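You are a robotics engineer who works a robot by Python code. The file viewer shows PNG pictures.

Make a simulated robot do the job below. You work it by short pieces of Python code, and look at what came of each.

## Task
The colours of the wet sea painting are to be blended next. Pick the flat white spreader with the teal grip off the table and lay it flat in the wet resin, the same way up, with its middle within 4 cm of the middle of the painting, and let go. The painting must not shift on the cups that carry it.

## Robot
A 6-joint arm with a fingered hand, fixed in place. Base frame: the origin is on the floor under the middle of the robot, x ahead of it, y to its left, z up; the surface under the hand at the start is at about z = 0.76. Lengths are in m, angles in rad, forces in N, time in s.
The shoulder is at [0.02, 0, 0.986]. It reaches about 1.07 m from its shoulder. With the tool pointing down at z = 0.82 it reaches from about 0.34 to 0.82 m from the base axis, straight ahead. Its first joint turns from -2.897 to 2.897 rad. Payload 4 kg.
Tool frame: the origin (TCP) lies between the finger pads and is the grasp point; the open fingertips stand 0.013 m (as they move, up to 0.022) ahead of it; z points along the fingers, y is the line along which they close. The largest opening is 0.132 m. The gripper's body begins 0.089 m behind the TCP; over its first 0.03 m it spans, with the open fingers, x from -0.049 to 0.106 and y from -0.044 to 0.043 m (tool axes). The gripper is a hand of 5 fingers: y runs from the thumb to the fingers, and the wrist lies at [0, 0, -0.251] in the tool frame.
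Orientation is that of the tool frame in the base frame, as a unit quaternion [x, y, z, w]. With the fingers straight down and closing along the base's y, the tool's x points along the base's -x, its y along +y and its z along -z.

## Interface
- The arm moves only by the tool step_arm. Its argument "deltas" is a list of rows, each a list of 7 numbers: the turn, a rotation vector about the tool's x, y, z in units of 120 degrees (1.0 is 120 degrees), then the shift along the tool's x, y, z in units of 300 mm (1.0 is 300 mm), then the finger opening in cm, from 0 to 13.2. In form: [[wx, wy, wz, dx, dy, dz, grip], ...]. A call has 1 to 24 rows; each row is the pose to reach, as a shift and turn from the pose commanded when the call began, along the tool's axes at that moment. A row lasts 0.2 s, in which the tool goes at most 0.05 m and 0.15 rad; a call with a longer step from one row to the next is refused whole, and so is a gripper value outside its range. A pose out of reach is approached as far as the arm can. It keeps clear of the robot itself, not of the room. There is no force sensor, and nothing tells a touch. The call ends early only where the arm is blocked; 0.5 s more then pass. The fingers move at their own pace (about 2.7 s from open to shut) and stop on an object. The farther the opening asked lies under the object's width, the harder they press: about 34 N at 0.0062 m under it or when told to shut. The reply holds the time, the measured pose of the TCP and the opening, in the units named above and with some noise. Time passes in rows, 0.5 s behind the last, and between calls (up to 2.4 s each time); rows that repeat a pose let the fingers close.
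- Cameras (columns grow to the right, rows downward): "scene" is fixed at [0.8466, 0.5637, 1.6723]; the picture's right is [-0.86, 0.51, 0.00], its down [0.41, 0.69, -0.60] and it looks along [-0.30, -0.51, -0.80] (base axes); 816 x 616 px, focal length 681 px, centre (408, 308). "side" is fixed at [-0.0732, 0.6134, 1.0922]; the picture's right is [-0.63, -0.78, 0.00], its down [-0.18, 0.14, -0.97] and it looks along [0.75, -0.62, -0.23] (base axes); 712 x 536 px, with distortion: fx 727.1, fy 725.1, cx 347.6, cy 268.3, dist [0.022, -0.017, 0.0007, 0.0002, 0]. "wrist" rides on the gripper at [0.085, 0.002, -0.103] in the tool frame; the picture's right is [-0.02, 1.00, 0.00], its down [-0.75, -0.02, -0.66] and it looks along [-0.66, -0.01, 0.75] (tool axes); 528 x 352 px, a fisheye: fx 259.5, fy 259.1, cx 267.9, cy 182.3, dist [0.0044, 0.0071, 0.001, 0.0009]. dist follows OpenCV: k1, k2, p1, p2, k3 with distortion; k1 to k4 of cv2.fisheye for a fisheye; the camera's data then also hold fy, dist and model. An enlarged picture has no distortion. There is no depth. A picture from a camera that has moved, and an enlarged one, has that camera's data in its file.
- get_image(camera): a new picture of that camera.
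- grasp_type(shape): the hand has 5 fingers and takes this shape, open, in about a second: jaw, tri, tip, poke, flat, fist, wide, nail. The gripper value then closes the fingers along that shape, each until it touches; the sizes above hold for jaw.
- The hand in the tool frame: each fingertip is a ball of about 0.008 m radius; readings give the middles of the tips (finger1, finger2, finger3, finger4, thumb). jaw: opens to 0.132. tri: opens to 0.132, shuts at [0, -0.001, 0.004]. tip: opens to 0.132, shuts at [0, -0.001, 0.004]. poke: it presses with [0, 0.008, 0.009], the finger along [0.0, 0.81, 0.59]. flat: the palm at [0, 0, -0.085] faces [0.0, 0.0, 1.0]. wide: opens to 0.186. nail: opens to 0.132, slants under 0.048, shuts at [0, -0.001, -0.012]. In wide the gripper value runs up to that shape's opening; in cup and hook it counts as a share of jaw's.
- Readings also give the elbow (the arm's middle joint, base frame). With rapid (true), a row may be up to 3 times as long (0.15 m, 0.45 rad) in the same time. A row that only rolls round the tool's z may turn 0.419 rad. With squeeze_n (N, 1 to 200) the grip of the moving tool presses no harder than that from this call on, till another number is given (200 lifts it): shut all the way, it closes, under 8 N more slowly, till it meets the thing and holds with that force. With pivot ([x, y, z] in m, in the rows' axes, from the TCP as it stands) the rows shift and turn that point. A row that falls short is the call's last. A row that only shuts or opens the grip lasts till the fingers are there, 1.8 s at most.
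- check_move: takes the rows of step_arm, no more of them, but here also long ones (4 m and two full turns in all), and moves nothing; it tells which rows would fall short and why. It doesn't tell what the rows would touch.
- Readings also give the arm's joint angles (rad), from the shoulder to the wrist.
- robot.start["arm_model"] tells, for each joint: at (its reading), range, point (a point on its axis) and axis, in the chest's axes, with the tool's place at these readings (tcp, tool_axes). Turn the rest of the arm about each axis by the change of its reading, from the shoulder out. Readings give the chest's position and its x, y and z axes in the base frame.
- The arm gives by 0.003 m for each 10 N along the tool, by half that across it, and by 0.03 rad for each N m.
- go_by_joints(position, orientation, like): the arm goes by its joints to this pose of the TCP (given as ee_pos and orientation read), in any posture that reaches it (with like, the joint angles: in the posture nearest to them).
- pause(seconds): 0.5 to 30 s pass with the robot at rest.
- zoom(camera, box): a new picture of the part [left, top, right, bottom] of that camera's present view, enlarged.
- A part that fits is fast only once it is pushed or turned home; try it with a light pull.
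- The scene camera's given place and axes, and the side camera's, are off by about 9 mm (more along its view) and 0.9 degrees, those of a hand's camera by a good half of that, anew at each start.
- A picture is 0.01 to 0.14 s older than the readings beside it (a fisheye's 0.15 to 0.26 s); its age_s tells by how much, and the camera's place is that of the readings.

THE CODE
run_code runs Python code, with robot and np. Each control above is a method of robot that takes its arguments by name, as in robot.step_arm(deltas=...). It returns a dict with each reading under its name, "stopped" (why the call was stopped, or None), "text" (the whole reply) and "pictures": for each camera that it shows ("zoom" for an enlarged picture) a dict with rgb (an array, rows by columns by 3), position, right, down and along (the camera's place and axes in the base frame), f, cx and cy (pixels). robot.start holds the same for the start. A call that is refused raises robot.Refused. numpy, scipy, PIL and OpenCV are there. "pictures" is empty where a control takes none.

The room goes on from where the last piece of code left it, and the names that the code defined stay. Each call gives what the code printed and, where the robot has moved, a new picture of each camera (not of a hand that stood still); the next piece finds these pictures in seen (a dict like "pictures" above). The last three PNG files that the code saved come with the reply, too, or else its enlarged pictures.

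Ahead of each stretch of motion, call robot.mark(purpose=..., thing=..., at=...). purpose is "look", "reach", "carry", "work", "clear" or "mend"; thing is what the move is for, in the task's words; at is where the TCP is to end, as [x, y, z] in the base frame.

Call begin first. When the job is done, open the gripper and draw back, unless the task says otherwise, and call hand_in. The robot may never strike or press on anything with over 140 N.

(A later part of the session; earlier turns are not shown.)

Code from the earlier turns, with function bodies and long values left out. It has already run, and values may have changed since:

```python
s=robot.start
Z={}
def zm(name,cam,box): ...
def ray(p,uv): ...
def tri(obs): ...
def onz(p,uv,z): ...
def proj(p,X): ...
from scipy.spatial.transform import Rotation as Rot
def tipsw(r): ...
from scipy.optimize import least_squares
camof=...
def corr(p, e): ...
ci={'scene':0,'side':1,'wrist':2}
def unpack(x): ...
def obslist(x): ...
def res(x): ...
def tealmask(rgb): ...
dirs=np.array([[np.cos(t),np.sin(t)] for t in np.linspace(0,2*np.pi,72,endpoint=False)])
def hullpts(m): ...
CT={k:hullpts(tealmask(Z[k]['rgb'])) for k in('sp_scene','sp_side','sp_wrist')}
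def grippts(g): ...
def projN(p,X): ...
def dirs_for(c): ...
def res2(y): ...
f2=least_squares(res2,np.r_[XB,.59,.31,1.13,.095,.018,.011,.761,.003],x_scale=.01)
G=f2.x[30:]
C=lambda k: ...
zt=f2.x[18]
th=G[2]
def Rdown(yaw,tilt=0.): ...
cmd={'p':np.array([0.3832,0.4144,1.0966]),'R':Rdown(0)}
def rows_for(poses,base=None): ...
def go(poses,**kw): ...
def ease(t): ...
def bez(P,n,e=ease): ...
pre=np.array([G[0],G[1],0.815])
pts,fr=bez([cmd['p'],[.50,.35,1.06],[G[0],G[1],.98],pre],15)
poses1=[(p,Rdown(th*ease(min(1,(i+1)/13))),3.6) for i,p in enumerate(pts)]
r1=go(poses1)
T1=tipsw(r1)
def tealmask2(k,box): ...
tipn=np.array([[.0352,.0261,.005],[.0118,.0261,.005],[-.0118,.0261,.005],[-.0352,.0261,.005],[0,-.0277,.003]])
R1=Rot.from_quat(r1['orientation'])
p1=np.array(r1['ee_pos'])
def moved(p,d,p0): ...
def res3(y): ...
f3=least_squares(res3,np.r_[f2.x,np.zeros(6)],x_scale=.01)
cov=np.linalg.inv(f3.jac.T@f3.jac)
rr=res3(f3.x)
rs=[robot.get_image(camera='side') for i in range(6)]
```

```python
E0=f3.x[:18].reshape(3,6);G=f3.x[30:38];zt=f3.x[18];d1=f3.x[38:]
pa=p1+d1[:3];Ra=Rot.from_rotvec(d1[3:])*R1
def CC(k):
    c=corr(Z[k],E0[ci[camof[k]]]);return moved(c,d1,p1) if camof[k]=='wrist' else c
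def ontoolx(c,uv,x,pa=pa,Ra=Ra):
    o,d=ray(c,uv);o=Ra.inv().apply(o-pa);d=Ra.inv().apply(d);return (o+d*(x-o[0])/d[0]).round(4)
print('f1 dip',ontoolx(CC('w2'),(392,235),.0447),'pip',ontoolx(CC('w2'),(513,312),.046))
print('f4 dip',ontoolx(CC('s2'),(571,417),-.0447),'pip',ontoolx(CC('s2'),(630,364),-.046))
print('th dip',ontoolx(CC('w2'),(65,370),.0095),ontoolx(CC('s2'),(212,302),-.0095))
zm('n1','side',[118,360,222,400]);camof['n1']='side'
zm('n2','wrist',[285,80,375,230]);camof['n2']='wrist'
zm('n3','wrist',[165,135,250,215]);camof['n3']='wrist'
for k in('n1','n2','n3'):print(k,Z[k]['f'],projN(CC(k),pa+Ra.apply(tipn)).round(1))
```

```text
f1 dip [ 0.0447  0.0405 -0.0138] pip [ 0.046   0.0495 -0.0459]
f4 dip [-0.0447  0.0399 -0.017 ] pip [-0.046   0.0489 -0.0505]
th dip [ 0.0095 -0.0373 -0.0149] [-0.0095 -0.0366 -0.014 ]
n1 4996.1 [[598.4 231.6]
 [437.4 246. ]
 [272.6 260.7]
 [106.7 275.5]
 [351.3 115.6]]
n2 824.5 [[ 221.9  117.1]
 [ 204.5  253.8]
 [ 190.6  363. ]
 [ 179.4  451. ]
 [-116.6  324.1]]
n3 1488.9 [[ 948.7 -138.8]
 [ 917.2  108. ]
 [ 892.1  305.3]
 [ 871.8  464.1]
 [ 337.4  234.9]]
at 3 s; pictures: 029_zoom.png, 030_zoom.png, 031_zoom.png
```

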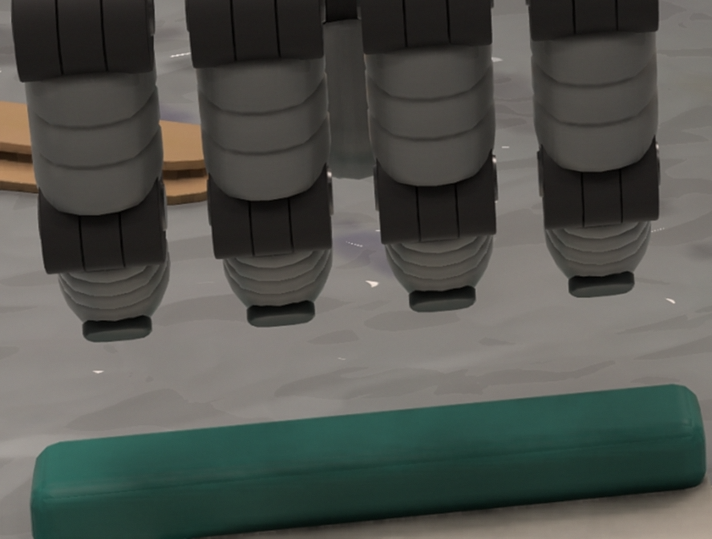

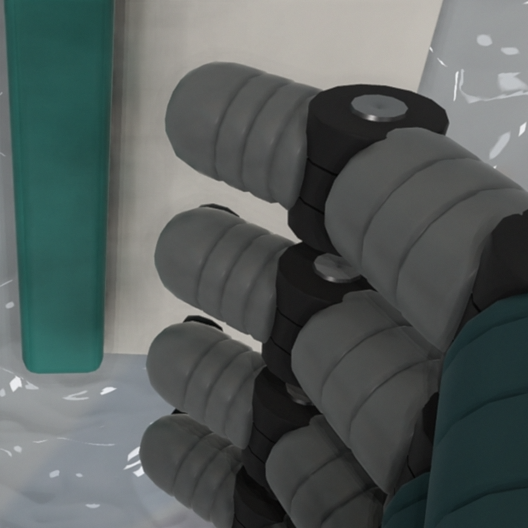

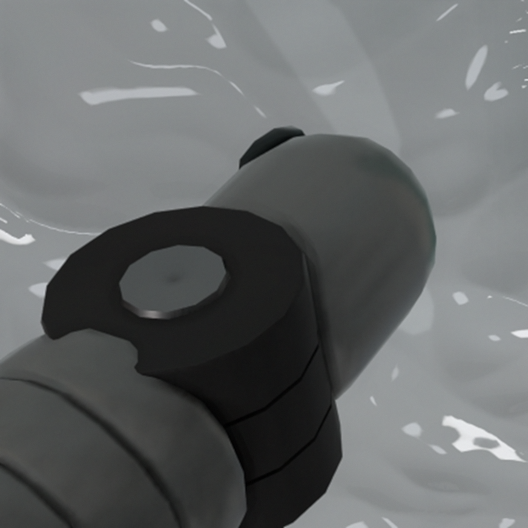

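```python
th=G[2];u=np.array([np.cos(th),np.sin(th),0]);v=np.array([-np.sin(th),np.cos(th),0])
tilt=-0.056
Rg=Rdown(th,tilt)
mid=np.array([0,-.0008,.004])
tcp_g=np.array([G[0],G[1],0.7715])-Rg.apply(mid)
off=pa-cmd['p'];print('offset',off,'target',tcp_g)
goal=tcp_g-off*np.array([.8,.8,.8])
p0=cmd['p'].copy();n=6
poses=[]
for i in range(n):
    t=(i+1)/n;a=ease(min(1,t*1.5));b=1-(1-t)**2*(1+t*.8)
    poses.append((np.r_[p0[:2]+(goal-p0)[:2]*a,p0[2]+(goal[2]-p0[2])*b],Rdown(th,tilt*a),3.6))
robot.mark(purpose='reach',thing='the flat white spreader with the teal grip',at=[float(x) for x in tcp_g])
r2=go(poses)
print(tipsw(r2))
zm('w3','wrist',[170,60,410,270]);camof['w3']='wrist'
zm('d3','side',[95,365,245,475]);camof['d3']='side'
zm('s3','scene',[405,440,545,550]);camof['s3']='scene'
```

```text
offset [ 0.0016 -0.0009  0.0009] target [0.596  0.3076 0.7755]
max step 0.0091 0.019 6
time: 4.8
ee_pos: [0.5944, 0.3091, 0.7759]
orientation: [-0.532, 0.846, 0.024, -0.015]
width: 0.0364
shape: jaw
fingertips: [[0.0357, 0.0258, 0.0055], [0.0115, 0.026, 0.0051], [-0.0123, 0.0259, 0.0043], [-0.0351, 0.0265, 0.0047], [0.0001, -0.0276, 0.0028]]
joint angles: [-0.466, 0.878, 0.0, 1.459, -0.068, 0.84, -2.18]
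elbow: [0.3564, 0.1702, 1.2461]
joints allow a turn about the tool's z of: [5.061, -0.698]
chest position: [0.0002, 0.0005, 0.9855]
chest axes: [[1.0, 0.0, 0.0], [0.0, 1.0, 0.0], [0.0, 0.0, 1.0]]
stopped None cmd [0.5948 0.3084 0.7748]
[[0.5554 0.2882 0.7719]
 [0.5658 0.3101 0.7723]
 [0.5762 0.3315 0.7731]
 [0.5855 0.3523 0.7727]
 [0.619  0.2971 0.7715]]
at 5 s; pictures: scene, wrist, side, 033_zoom.png, 034_zoom.png, 035_zoom.png
```

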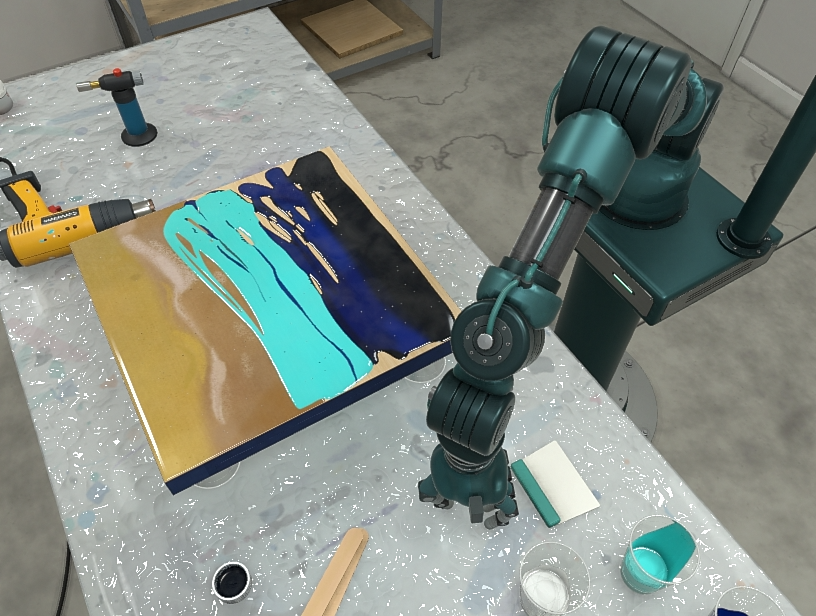

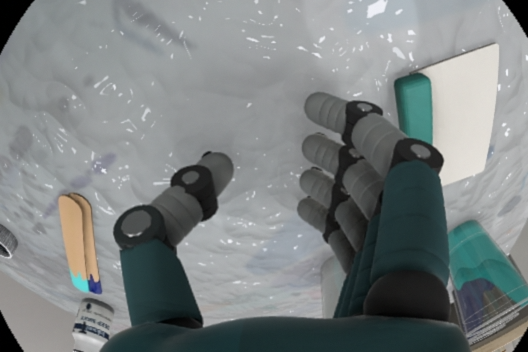

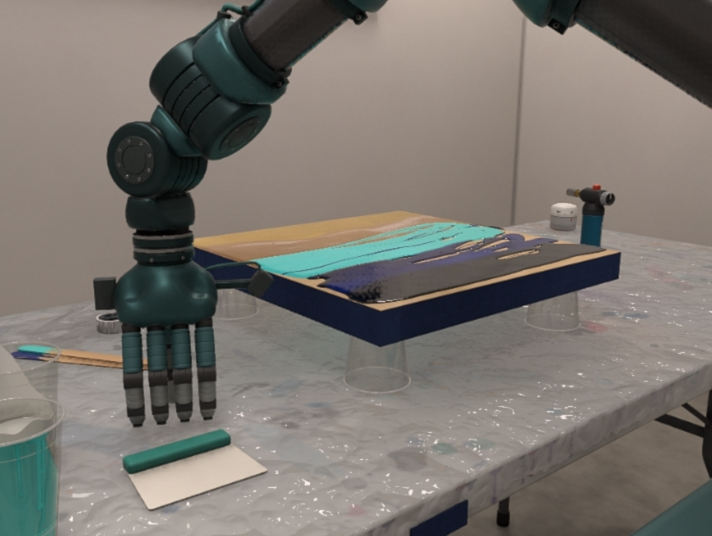

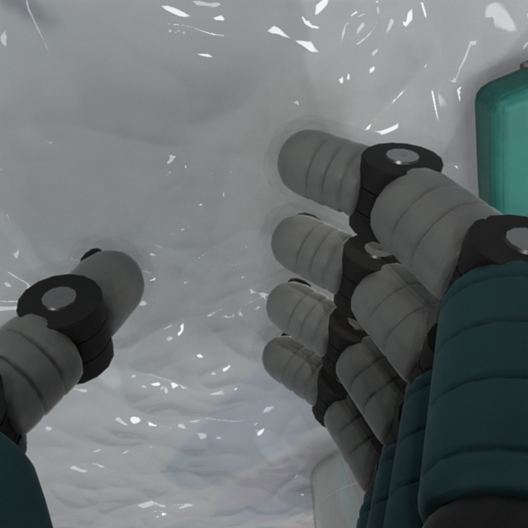

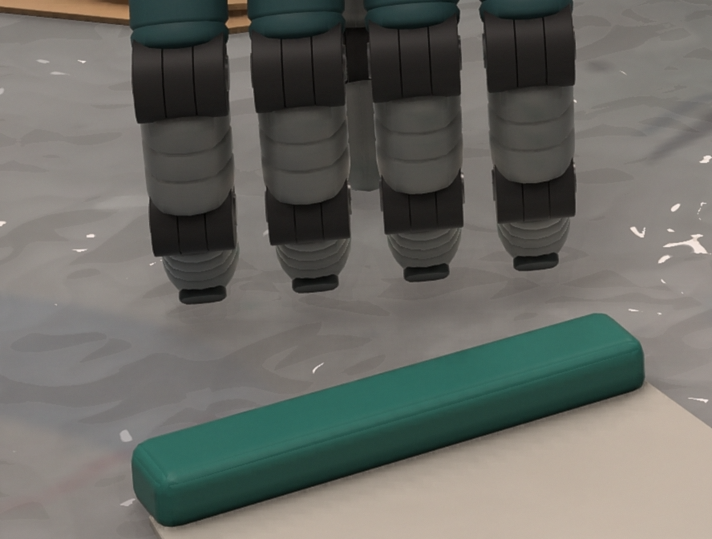

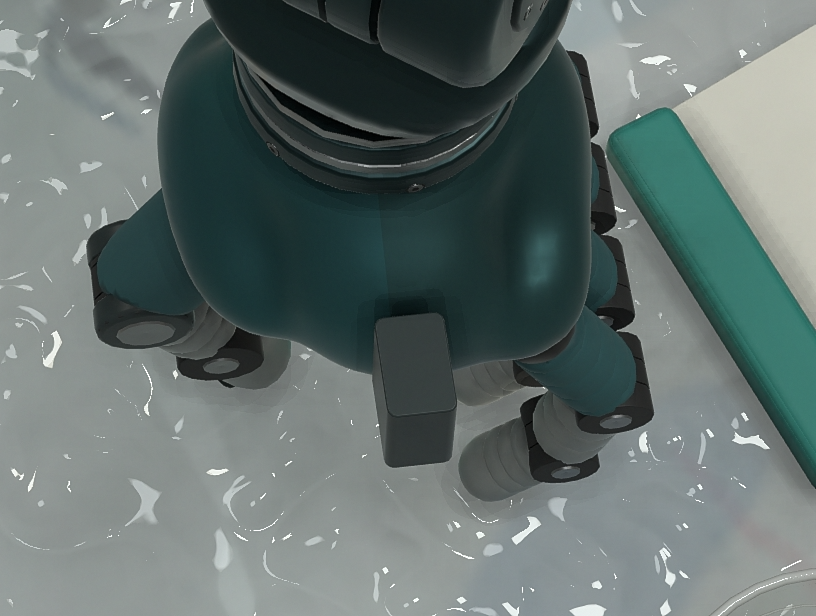

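```python
zm('s4','scene',[490,425,626,540]);camof['s4']='scene'
zm('d4','side',[110,405,280,525]);camof['d4']='side'
zm('w4','wrist',[370,25,520,200]);camof['w4']='wrist'
for k in('s4','d4','w4'):print(k,{a:b for a,b in Z[k].items() if a!='rgb'})
```

```text
s4 {'position': array([0.8466, 0.5637, 1.6723]), 'right': array([-0.8621,  0.5067,  0.    ]), 'down': array([ 0.407 ,  0.6923, -0.5959]), 'along': array([-0.3019, -0.5137, -0.8031]), 'f': 3647.5, 'cx': -395.5, 'cy': -626.7, 'age_s': 0.043}
d4 {'position': array([-0.0732,  0.6134,  1.0922]), 'right': array([-0.6317, -0.7752,  0.    ]), 'down': array([-0.1767,  0.144 , -0.9737]), 'along': array([ 0.7548, -0.6151, -0.228 ]), 'f': 3054.6, 'cx': 995.1, 'cy': -556.6, 'age_s': 0.019}
w4 {'position': array([0.5618, 0.2286, 0.8788]), 'right': array([-0.8908,  0.4508,  0.0568]), 'down': array([0.3735, 0.6555, 0.6563]), 'along': array([ 0.2587,  0.6059, -0.7523]), 'f': 235.2, 'cx': 23.5, 'cy': 504.1, 'age_s': 0.195}
at 5 s; pictures: 037_zoom.png, 038_zoom.png, 039_zoom.png
```

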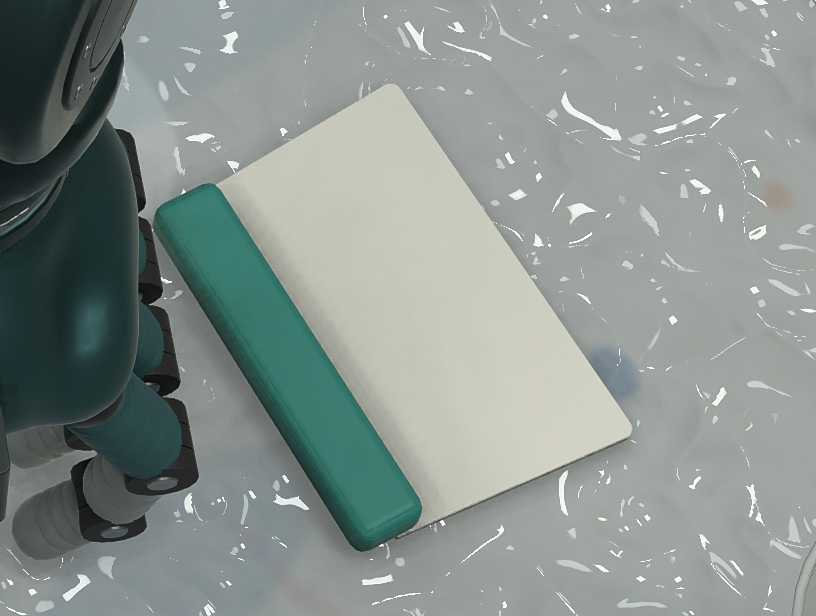

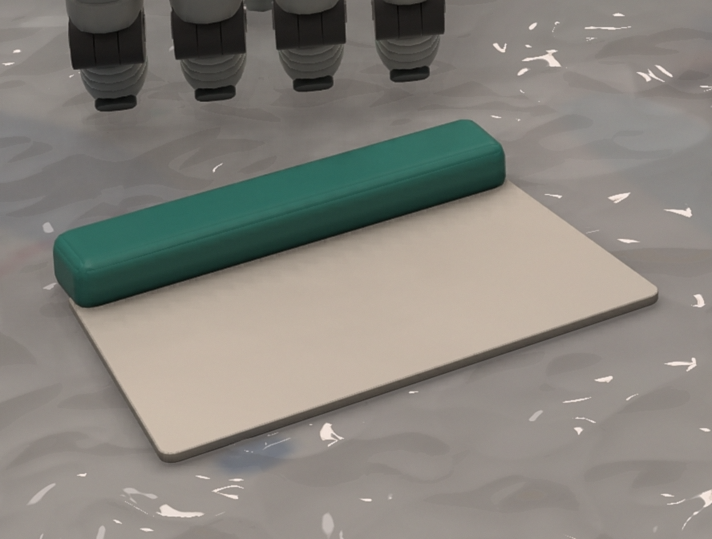

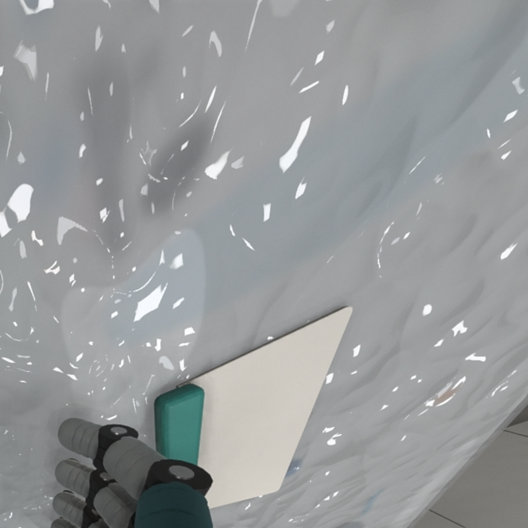

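```python
ct={'s4':tealmask2('s4',[150,170,440,565]),'d4':tealmask2('d4',[40,112,520,320])}
def fitgrip(ct,cams,g0,free=(0,1,2,6)):
    free=list(free)
    def rs(y):
        g=g0.copy();g[free]=y;X=grippts(g);r=[]
        for k,c in ct.items():
            uv=projN(cams[k],X);r+=list(((uv@dirs.T).max(0)-(c@dirs.T).max(0)-.5))
        return np.array(r)
    ff=least_squares(rs,g0[free],x_scale=.01,loss='soft_l1');g=g0.copy();g[free]=ff.x
    print('max res px',np.abs(rs(ff.x)).max().round(1));return g
g0=G.copy();g0[:3]=[.525,.345,1.55]
G2=fitgrip(ct,{k:C(k) for k in ct},g0);print(G2,np.degrees(G2[2]))
A2=tri([(C('s4'),(395,81)),(C('d4'),(661,292))]);B2=tri([(C('s4'),(635,432)),(C('d4'),(163,457))]);print(A2,B2,np.degrees(np.arctan2(*(B2[0]-A2[0])[[1,0]])))
print('wrist check',onz(C('w4'),(353,306),.762))
SC=corr(s['pictures']['scene'],E0[0]);SD=corr(s['pictures']['side'],E0[1])
# cup rims: circles at about rim height
for z in(.84,.86,.88):
    print(z,'white',onz(SC,(555,578),z),onz(SC,(555,542),z),'teal',onz(SC,(663,550),z),onz(SC,(663,515),z))
WW=corr(Z['h_wrist'],E0[2])
print(tri([(SC,(555,578)),(WW,(270,273))]),tri([(SC,(663,550)),(WW,(305,198))]))
```

```text
max res px 5.8
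[0.5083 0.3446 1.4949 0.0998 0.0195 0.011  0.7616 0.0033] 85.65062532407268
(array([0.4324, 0.2955, 0.7625]), [0.0002, 0.0002]) (array([0.4406, 0.4046, 0.7622]), [0.0003, 0.0003]) 85.70170775550879
wrist check [0.4314 0.2952 0.762 ]
0.84 white [0.5784 0.4583 0.84  ] [0.5522 0.4249 0.84  ] teal [0.4464 0.499  0.84  ] [0.4161 0.4671 0.84  ]
0.86 white [0.5848 0.4609 0.86  ] [0.5592 0.4283 0.86  ] teal [0.456  0.5006 0.86  ] [0.4264 0.4695 0.86  ]
0.88 white [0.5912 0.4634 0.88  ] [0.5663 0.4317 0.88  ] teal [0.4656 0.5022 0.88  ] [0.4368 0.4718 0.88  ]
(array([0.5828, 0.4605, 0.854 ]), [0.0004, 0.0004]) (array([0.454 , 0.5003, 0.8559]), [0.0, 0.0])
at 5 s; pictures: none, as the robot has not moved
```

```python
th2=1.4955;Rg2=Rdown(th2,tilt)
tcp_g2=np.array([G2[0],G2[1],0.7712])-Rg2.apply(mid)
goal=tcp_g2-np.array([0,0,.001])
p0=cmd['p'].copy()
P=[p0,p0+[0,0,.05],(p0+goal)/2+[0,0,.05],goal+[0,0,.06],goal+[0,0,.04],goal]
pts,fr=bez(P,11)
poses=[(p,Rdown(th+(th2-th)*ease(np.clip((f_-.05)/.7,0,1)),tilt),3.6) for p,f_ in zip(pts,fr)]
def gap(p,R,g):
    T=p+R.apply(tipn);c,s_=np.cos(g[2]),np.sin(g[2]);d=T-np.array([g[0],g[1],g[6]+g[5]/2])
    L=np.c_[d[:,0]*c+d[:,1]*s_,-d[:,0]*s_+d[:,1]*c,d[:,2]]
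    return (np.linalg.norm(np.maximum(np.abs(L)-g[3:6]/2,0),axis=1)-.009).min()
for p,R,_ in poses:print(p,round(gap(p,R,G2),4))
print(robot.check_move(deltas=rows_for(poses))['text'])
```

```text
[0.5947 0.3084 0.7785] 0.033
[0.5933 0.309  0.7883] 0.0333
[0.5873 0.3115 0.8017] 0.0344
[0.5743 0.3169 0.8135] 0.0351
[0.5566 0.3243 0.8207] 0.0363
[0.5371 0.3324 0.8229] 0.0376
[0.5189 0.34   0.8176] 0.0328
[0.5096 0.3439 0.8027] 0.0215
[0.5079 0.3446 0.7879] 0.0113
[0.5077 0.3447 0.7779] 0.0082
[0.5077 0.3447 0.7742] 0.0081
max step 0.0212 0.102 11
every row is in reach
fingertips at the last pose, as now bent (base frame): [[0.479, 0.312, 0.771], [0.481, 0.335, 0.771], [0.483, 0.359, 0.771], [0.484, 0.382, 0.771], [0.536, 0.343, 0.77]]
at 5 s; pictures: scene, wrist, side
```

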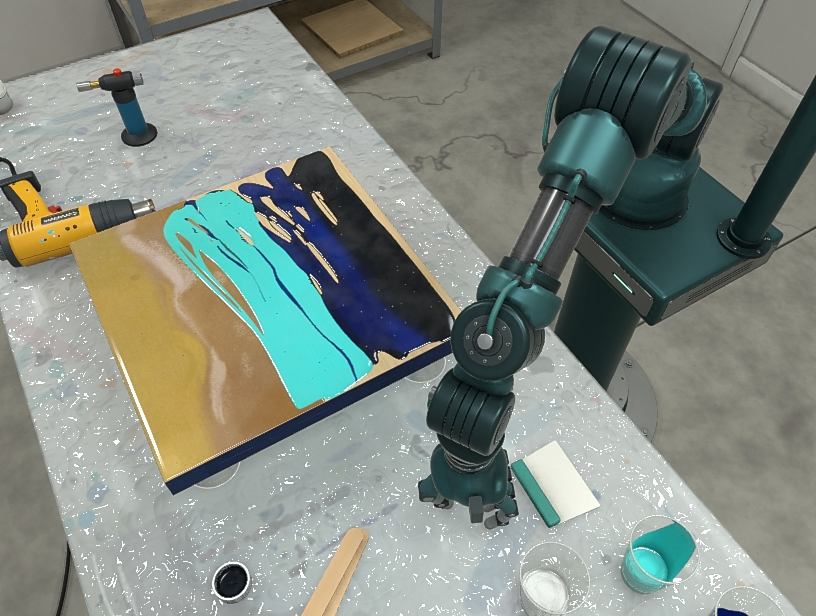

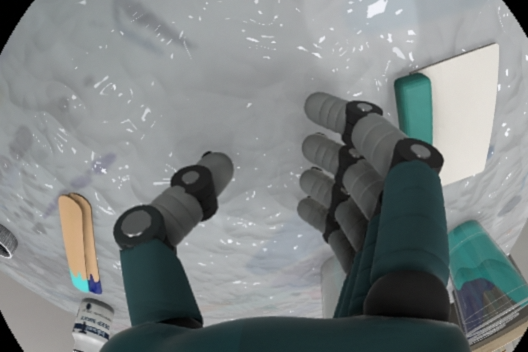

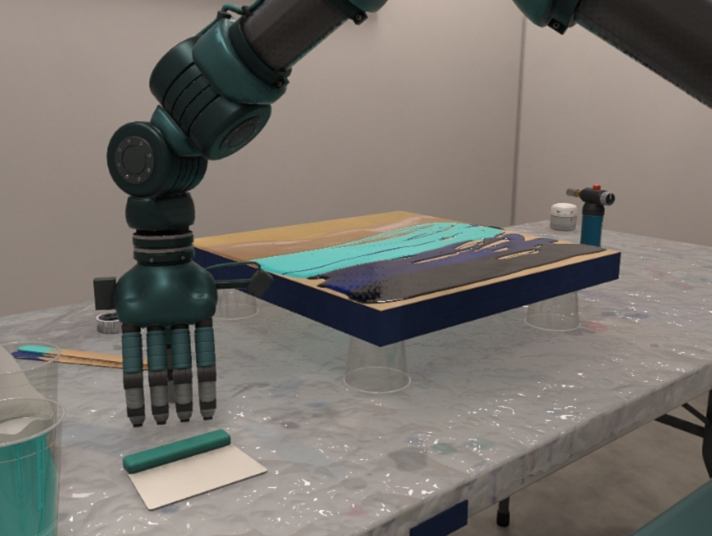

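```python
robot.mark(purpose='mend',thing='the flat white spreader with the teal grip',at=[float(x) for x in tcp_g2])
r3=go(poses)
print(tipsw(r3))
zm('w5','wrist',[170,60,410,270]);camof['w5']='wrist'
zm('d5','side',[110,405,280,525]);camof['d5']='side'
zm('s5','scene',[480,425,616,540]);camof['s5']='scene'
```

```text
max step 0.0212 0.102 11
time: 7.3
ee_pos: [0.5085, 0.3443, 0.7759]
orientation: [-0.678, 0.735, 0.018, -0.017]
width: 0.0364
shape: jaw
fingertips: [[0.0357, 0.0258, 0.0055], [0.0115, 0.026, 0.0051], [-0.0123, 0.0259, 0.0043], [-0.0351, 0.0265, 0.0047], [0.0001, -0.0276, 0.0028]]
joint angles: [-0.595, 0.787, 0.0, 1.669, -0.042, 0.723, -2.438]
elbow: [0.3119, 0.1978, 1.2779]
joints allow a turn about the tool's z of: [5.411, -0.524]
chest position: [0.0001, 0.0004, 0.9855]
chest axes: [[1.0, 0.0, 0.0001], [0.0, 1.0, 0.0001], [-0.0001, -0.0001, 1.0]]
stopped None cmd [0.5077 0.3447 0.7742]
[[0.4797 0.3108 0.7717]
 [0.4814 0.3349 0.7721]
 [0.4835 0.3587 0.7729]
 [0.4847 0.3814 0.7725]
 [0.5358 0.342  0.7717]]
at 7 s; pictures: scene, wrist, side, 043_zoom.png, 044_zoom.png, 045_zoom.png
```

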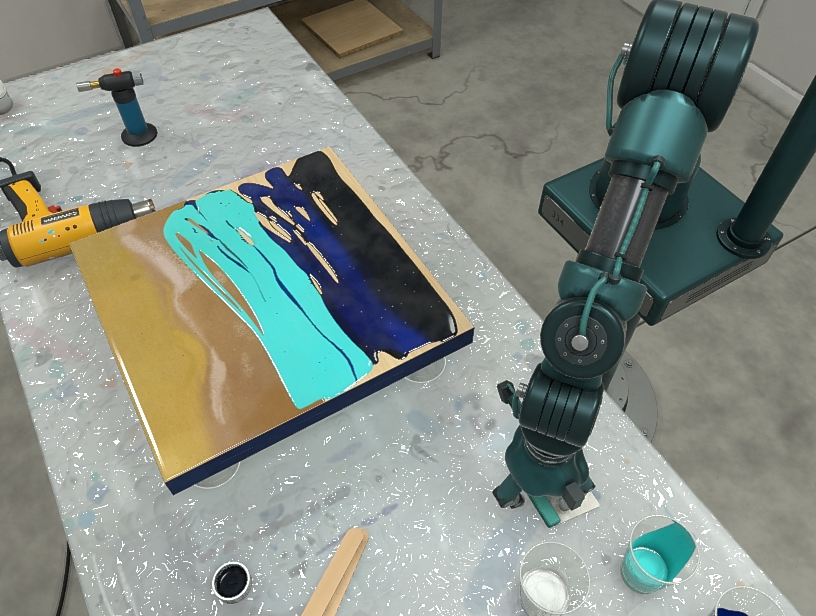

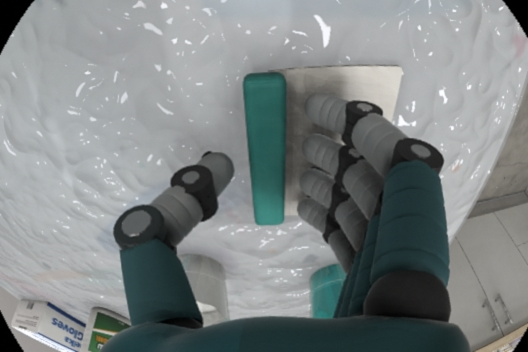

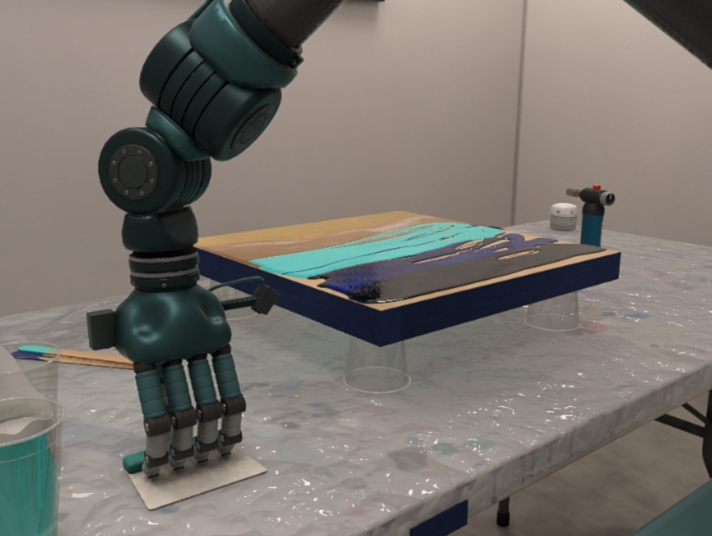

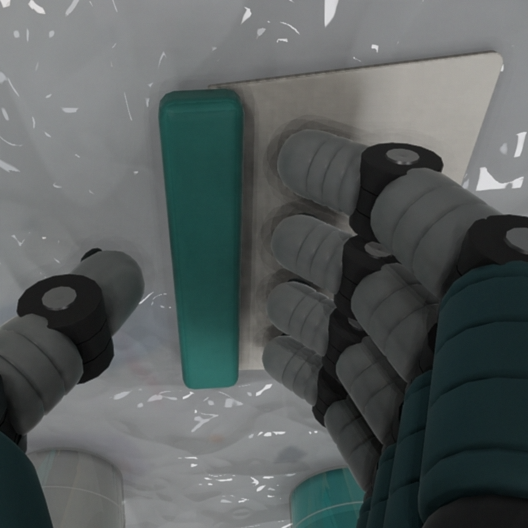

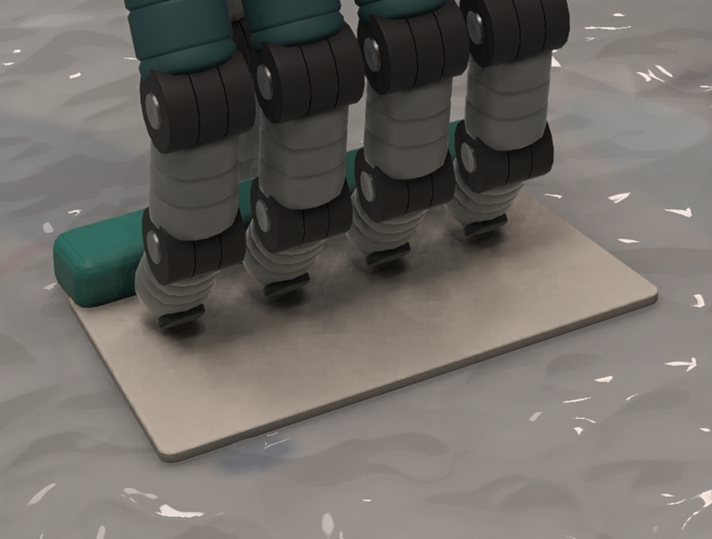

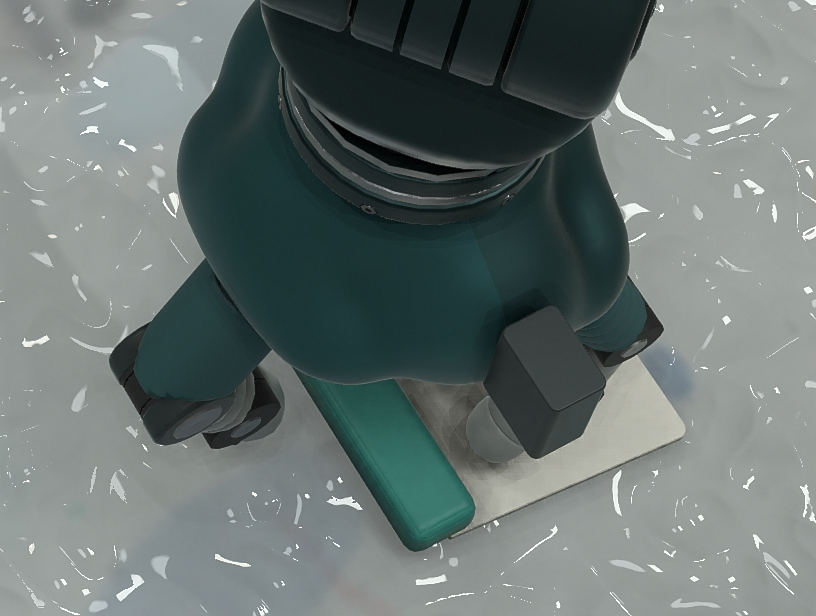

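```python
robot.mark(purpose='reach',thing='the flat white spreader with the teal grip',at=[float(x) for x in tcp_g2])
r4=go([(cmd['p'],cmd['R'],0.0)],squeeze_n=10)
print(tipsw(r4))
zm('w6','wrist',[170,60,410,270]);camof['w6']='wrist'
zm('d6','side',[110,405,280,525]);camof['d6']='side'
zm('s6','scene',[480,425,616,540]);camof['s6']='scene'
```

```text
max step 0.0 0.0 1
time: 8.8
ee_pos: [0.5086, 0.3456, 0.7761]
orientation: [-0.679, 0.734, 0.021, -0.018]
width: 0.019
shape: jaw
fingertips: [[0.0354, 0.012, 0.0052], [0.0122, 0.0112, 0.0051], [-0.012, 0.0123, 0.0052], [-0.0346, 0.0127, 0.0047], [0.0, -0.0243, 0.0024]]
joint angles: [-0.595, 0.789, 0.0, 1.667, -0.045, 0.73, -2.438]
elbow: [0.3103, 0.1985, 1.2777]
joints allow a turn about the tool's z of: [5.411, -0.524]
chest position: [0.0001, 0.0005, 0.9855]
chest axes: [[1.0, 0.0, 0.0001], [0.0, 1.0, 0.0], [-0.0001, 0.0, 1.0]]
stopped None cmd [0.5077 0.3447 0.7742]
[[0.4936 0.3113 0.7715]
 [0.4962 0.3343 0.7716]
 [0.497  0.3586 0.7716]
 [0.4984 0.3811 0.7722]
 [0.5327 0.3437 0.7724]]
at 9 s; pictures: scene, wrist, side, 048_zoom.png, 049_zoom.png, 050_zoom.png
```

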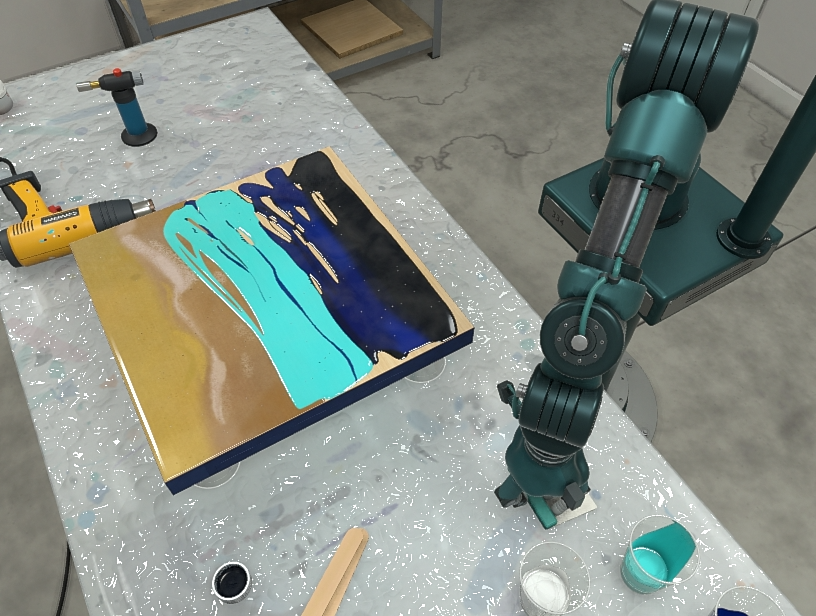

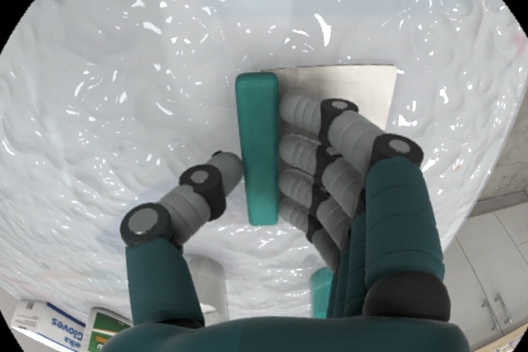

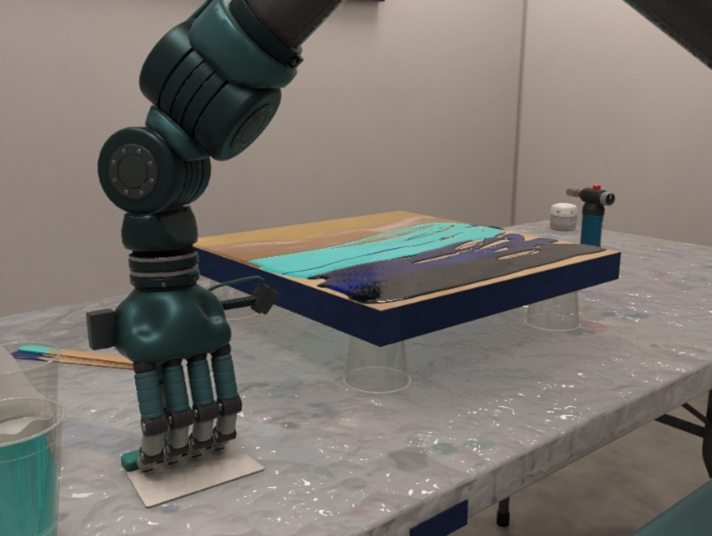

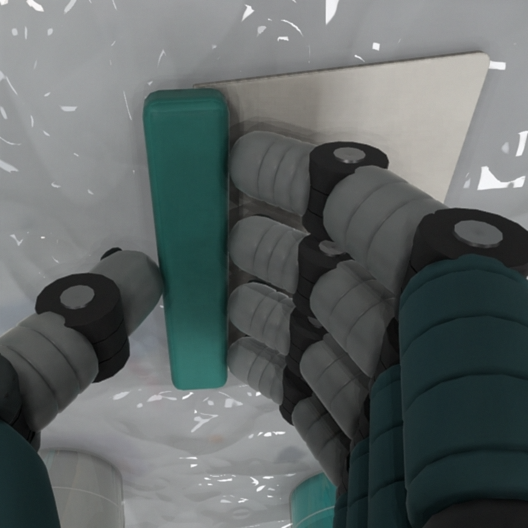

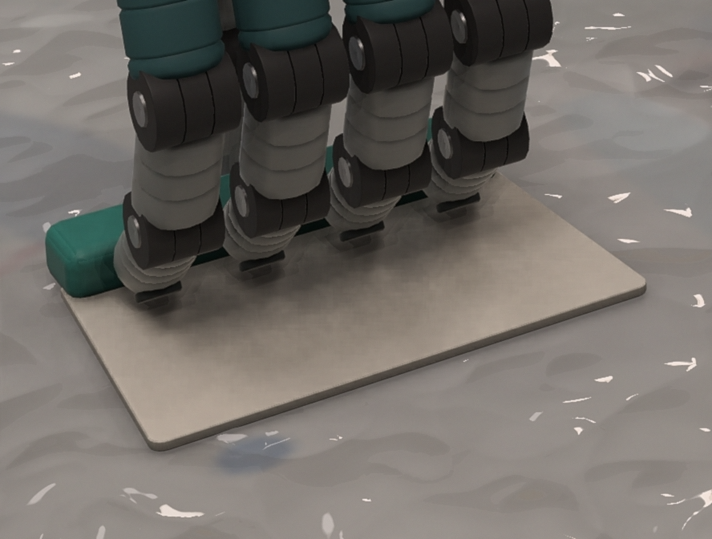

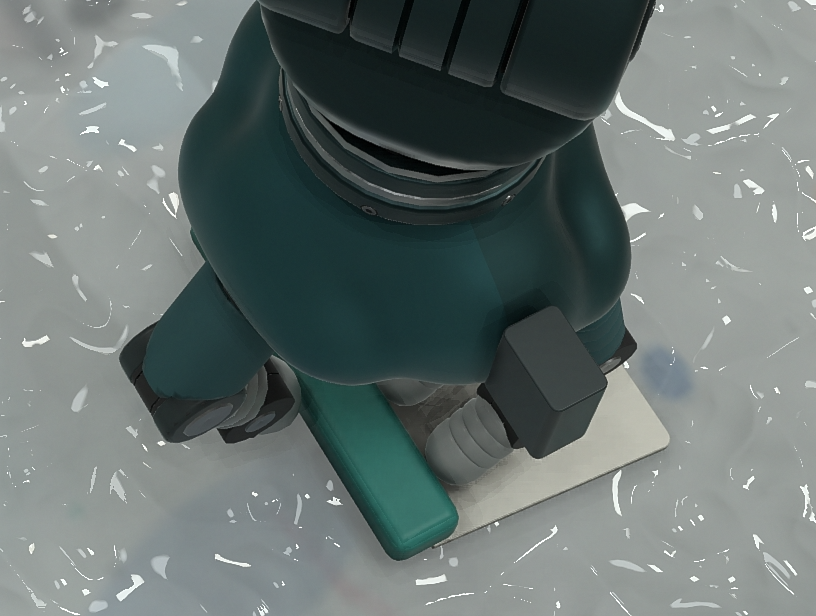

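```python
p0=cmd['p'].copy()
robot.mark(purpose='carry',thing='the flat white spreader with the teal grip',at=[float(x) for x in p0+[0,0,.04]])
r5=go([(p0+[0,0,dz],cmd['R'],0.0) for dz in(.005,.013,.023,.033,.04)])
zm('w7','wrist',[170,60,410,270]);camof['w7']='wrist'
zm('d7','side',[105,370,275,490]);camof['d7']='side'
zm('s7','scene',[480,425,616,540]);camof['s7']='scene'
```

```text
max step 0.01 0.0 5
time: 10.2
ee_pos: [0.5078, 0.3449, 0.8151]
orientation: [-0.678, 0.735, 0.019, -0.017]
width: 0.0178
shape: jaw
fingertips: [[0.0346, 0.0132, 0.0054], [0.0116, 0.0135, 0.0054], [-0.0126, 0.0127, 0.0045], [-0.0346, 0.0127, 0.0047], [0.0002, -0.0212, 0.0022]]
joint angles: [-0.595, 0.728, 0.0, 1.658, -0.047, 0.796, -2.433]
elbow: [0.2969, 0.1907, 1.2959]
joints allow a turn about the tool's z of: [5.411, -0.524]
chest position: [0.0002, 0.0005, 0.9855]
chest axes: [[1.0, 0.0, 0.0], [0.0, 1.0, 0.0], [0.0, 0.0, 1.0]]
stopped None cmd [0.5077 0.3447 0.8142]
at 10 s; pictures: scene, wrist, side, 053_zoom.png, 054_zoom.png, 055_zoom.png
```

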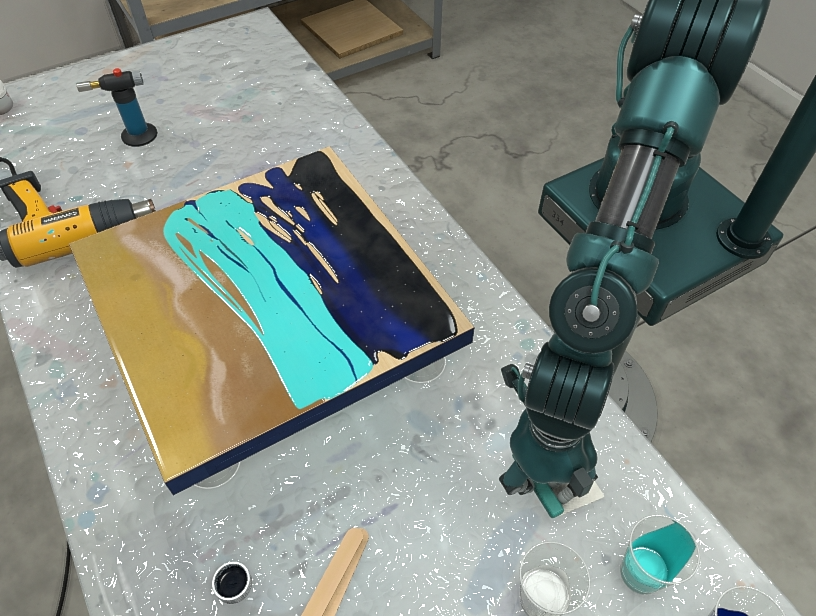

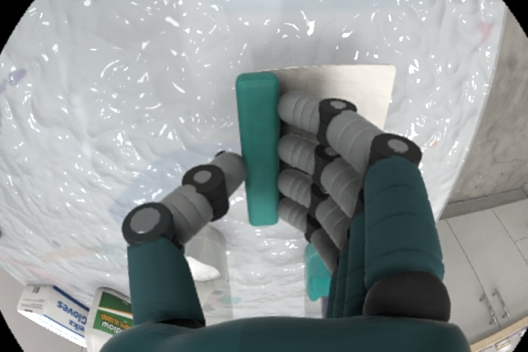

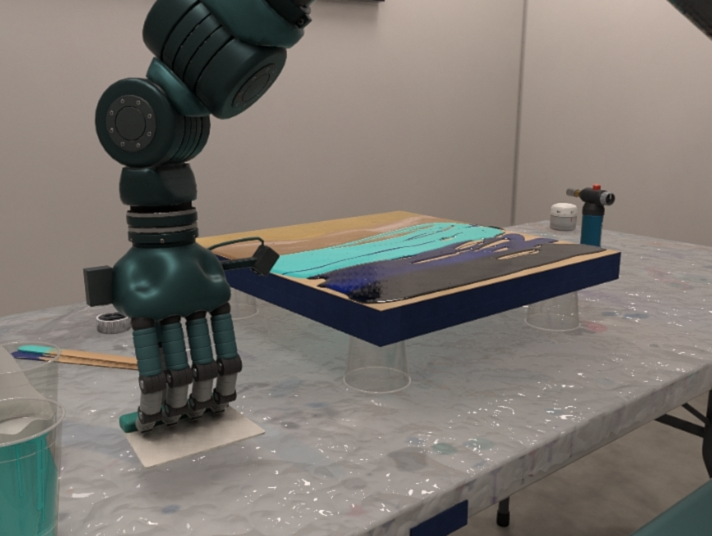

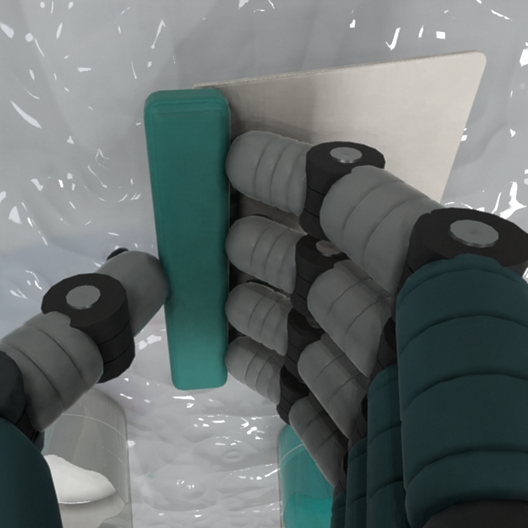

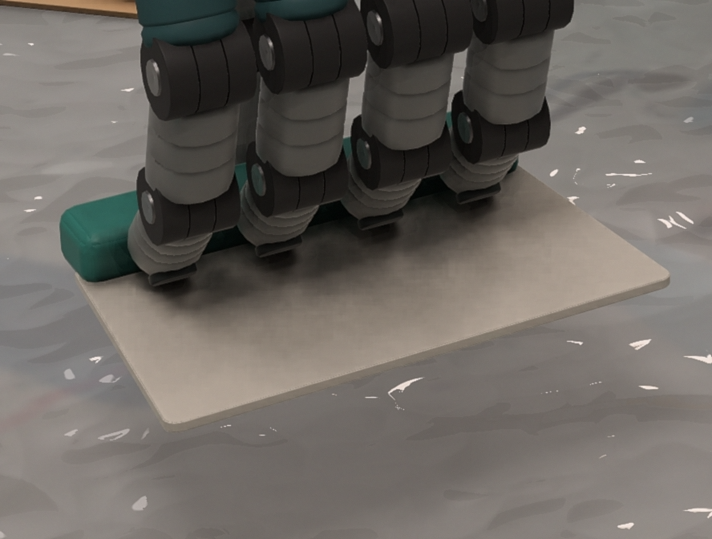

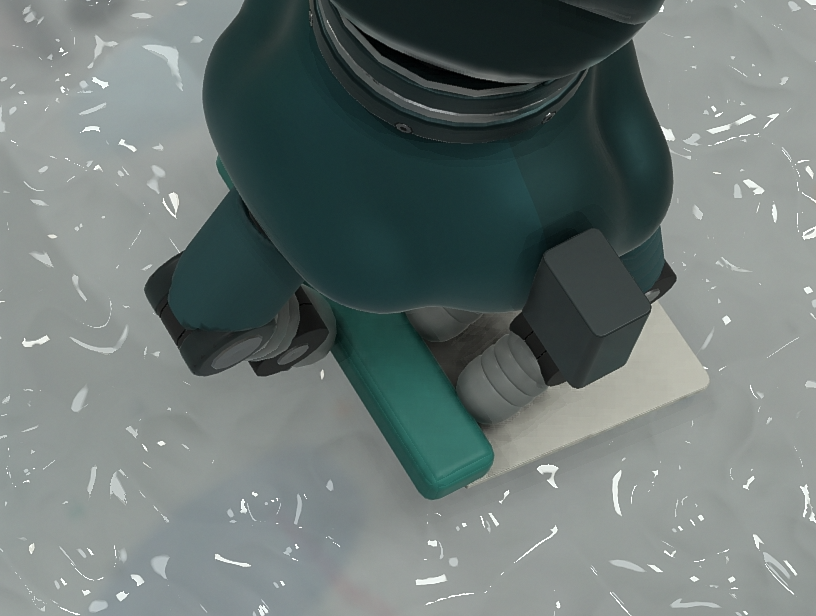

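```python
PC=np.array([f3.x[23],f3.x[24]]);zp=f3.x[28]
yaw3=0.85;v3=np.array([-np.sin(yaw3),np.cos(yaw3)])
hov=np.r_[PC-0.023*v3,zp+0.015+0.025]
p0=cmd['p'].copy()
pts,fr=bez([p0,p0+[0,0,.17],[.60,.22,1.03],[.70,-.02,.98],hov+[0,0,.07],hov],22)
poses=[(p,Rdown(th2+(yaw3-th2)*ease(np.clip((f_-.1)/.8,0,1)),tilt),0.0) for p,f_ in zip(pts,fr)]
print(pts)
assert all(p[2]>.94 for p in pts if -.05<p[1]<.25)
txt=robot.check_move(deltas=rows_for(poses))['text'];print(txt)
assert 'every row is in reach' in txt
robot.mark(purpose='carry',thing='the flat white spreader with the teal grip',at=[float(x) for x in hov])
r6=go(poses)
zm('w8','wrist',[170,60,410,270]);camof['w8']='wrist'
zm('d8','side',[335,185,455,275]);camof['d8']='side'
zm('s8','scene',[200,215,336,330]);camof['s8']='scene'
```

```text
[[ 0.5077  0.3446  0.8181]
 [ 0.508   0.3443  0.829 ]
 [ 0.5091  0.3427  0.8464]
 [ 0.5121  0.3383  0.8689]
 [ 0.5182  0.3291  0.8948]
 [ 0.5284  0.313   0.921 ]
 [ 0.5425  0.2894  0.9442]
 [ 0.5595  0.2594  0.9623]
 [ 0.578   0.2251  0.9751]
 [ 0.5969  0.1879  0.9832]
 [ 0.6157  0.1492  0.9876]
 [ 0.6338  0.1099  0.989 ]
 [ 0.6508  0.071   0.9879]
 [ 0.6665  0.0331  0.9848]
 [ 0.6805 -0.0028  0.9799]
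 [ 0.6927 -0.0361  0.9732]
 [ 0.7028 -0.0658  0.9647]
 [ 0.7105 -0.0906  0.9538]
 [ 0.7154 -0.1084  0.94  ]
 [ 0.7175 -0.1169  0.925 ]
 [ 0.7179 -0.1189  0.9142]
 [ 0.7179 -0.119   0.9104]]
max step 0.0432 0.082 22
every row is in reach
fingertips at the last pose, as now bent (base frame): [[0.685, -0.137, 0.906], [0.7, -0.119, 0.906], [0.716, -0.101, 0.906], [0.731, -0.084, 0.906], [0.734, -0.133, 0.907]]
max step 0.0432 0.082 22
time: 15.0
ee_pos: [0.7178, -0.1194, 0.9096]
orientation: [-0.413, 0.91, 0.028, -0.011]
width: 0.0178
shape: jaw
fingertips: [[0.0346, 0.0132, 0.0054], [0.0116, 0.0135, 0.0054], [-0.0126, 0.0127, 0.0045], [-0.0346, 0.0127, 0.0047], [0.0002, -0.0212, 0.0022]]
joint angles: [0.194, 0.864, 0.0, 1.068, -0.105, 1.257, -2.515]
elbow: [0.3868, -0.0703, 1.2518]
joints allow a turn about the tool's z of: [5.411, -0.349]
chest position: [0.0002, 0.0005, 0.9855]
chest axes: [[1.0, 0.0, 0.0], [0.0, 1.0, 0.0], [0.0, 0.0, 1.0]]
stopped None cmd [ 0.7179 -0.119   0.9104]
at 15 s; pictures: scene, wrist, side, 059_zoom.png, 060_zoom.png, 061_zoom.png
```

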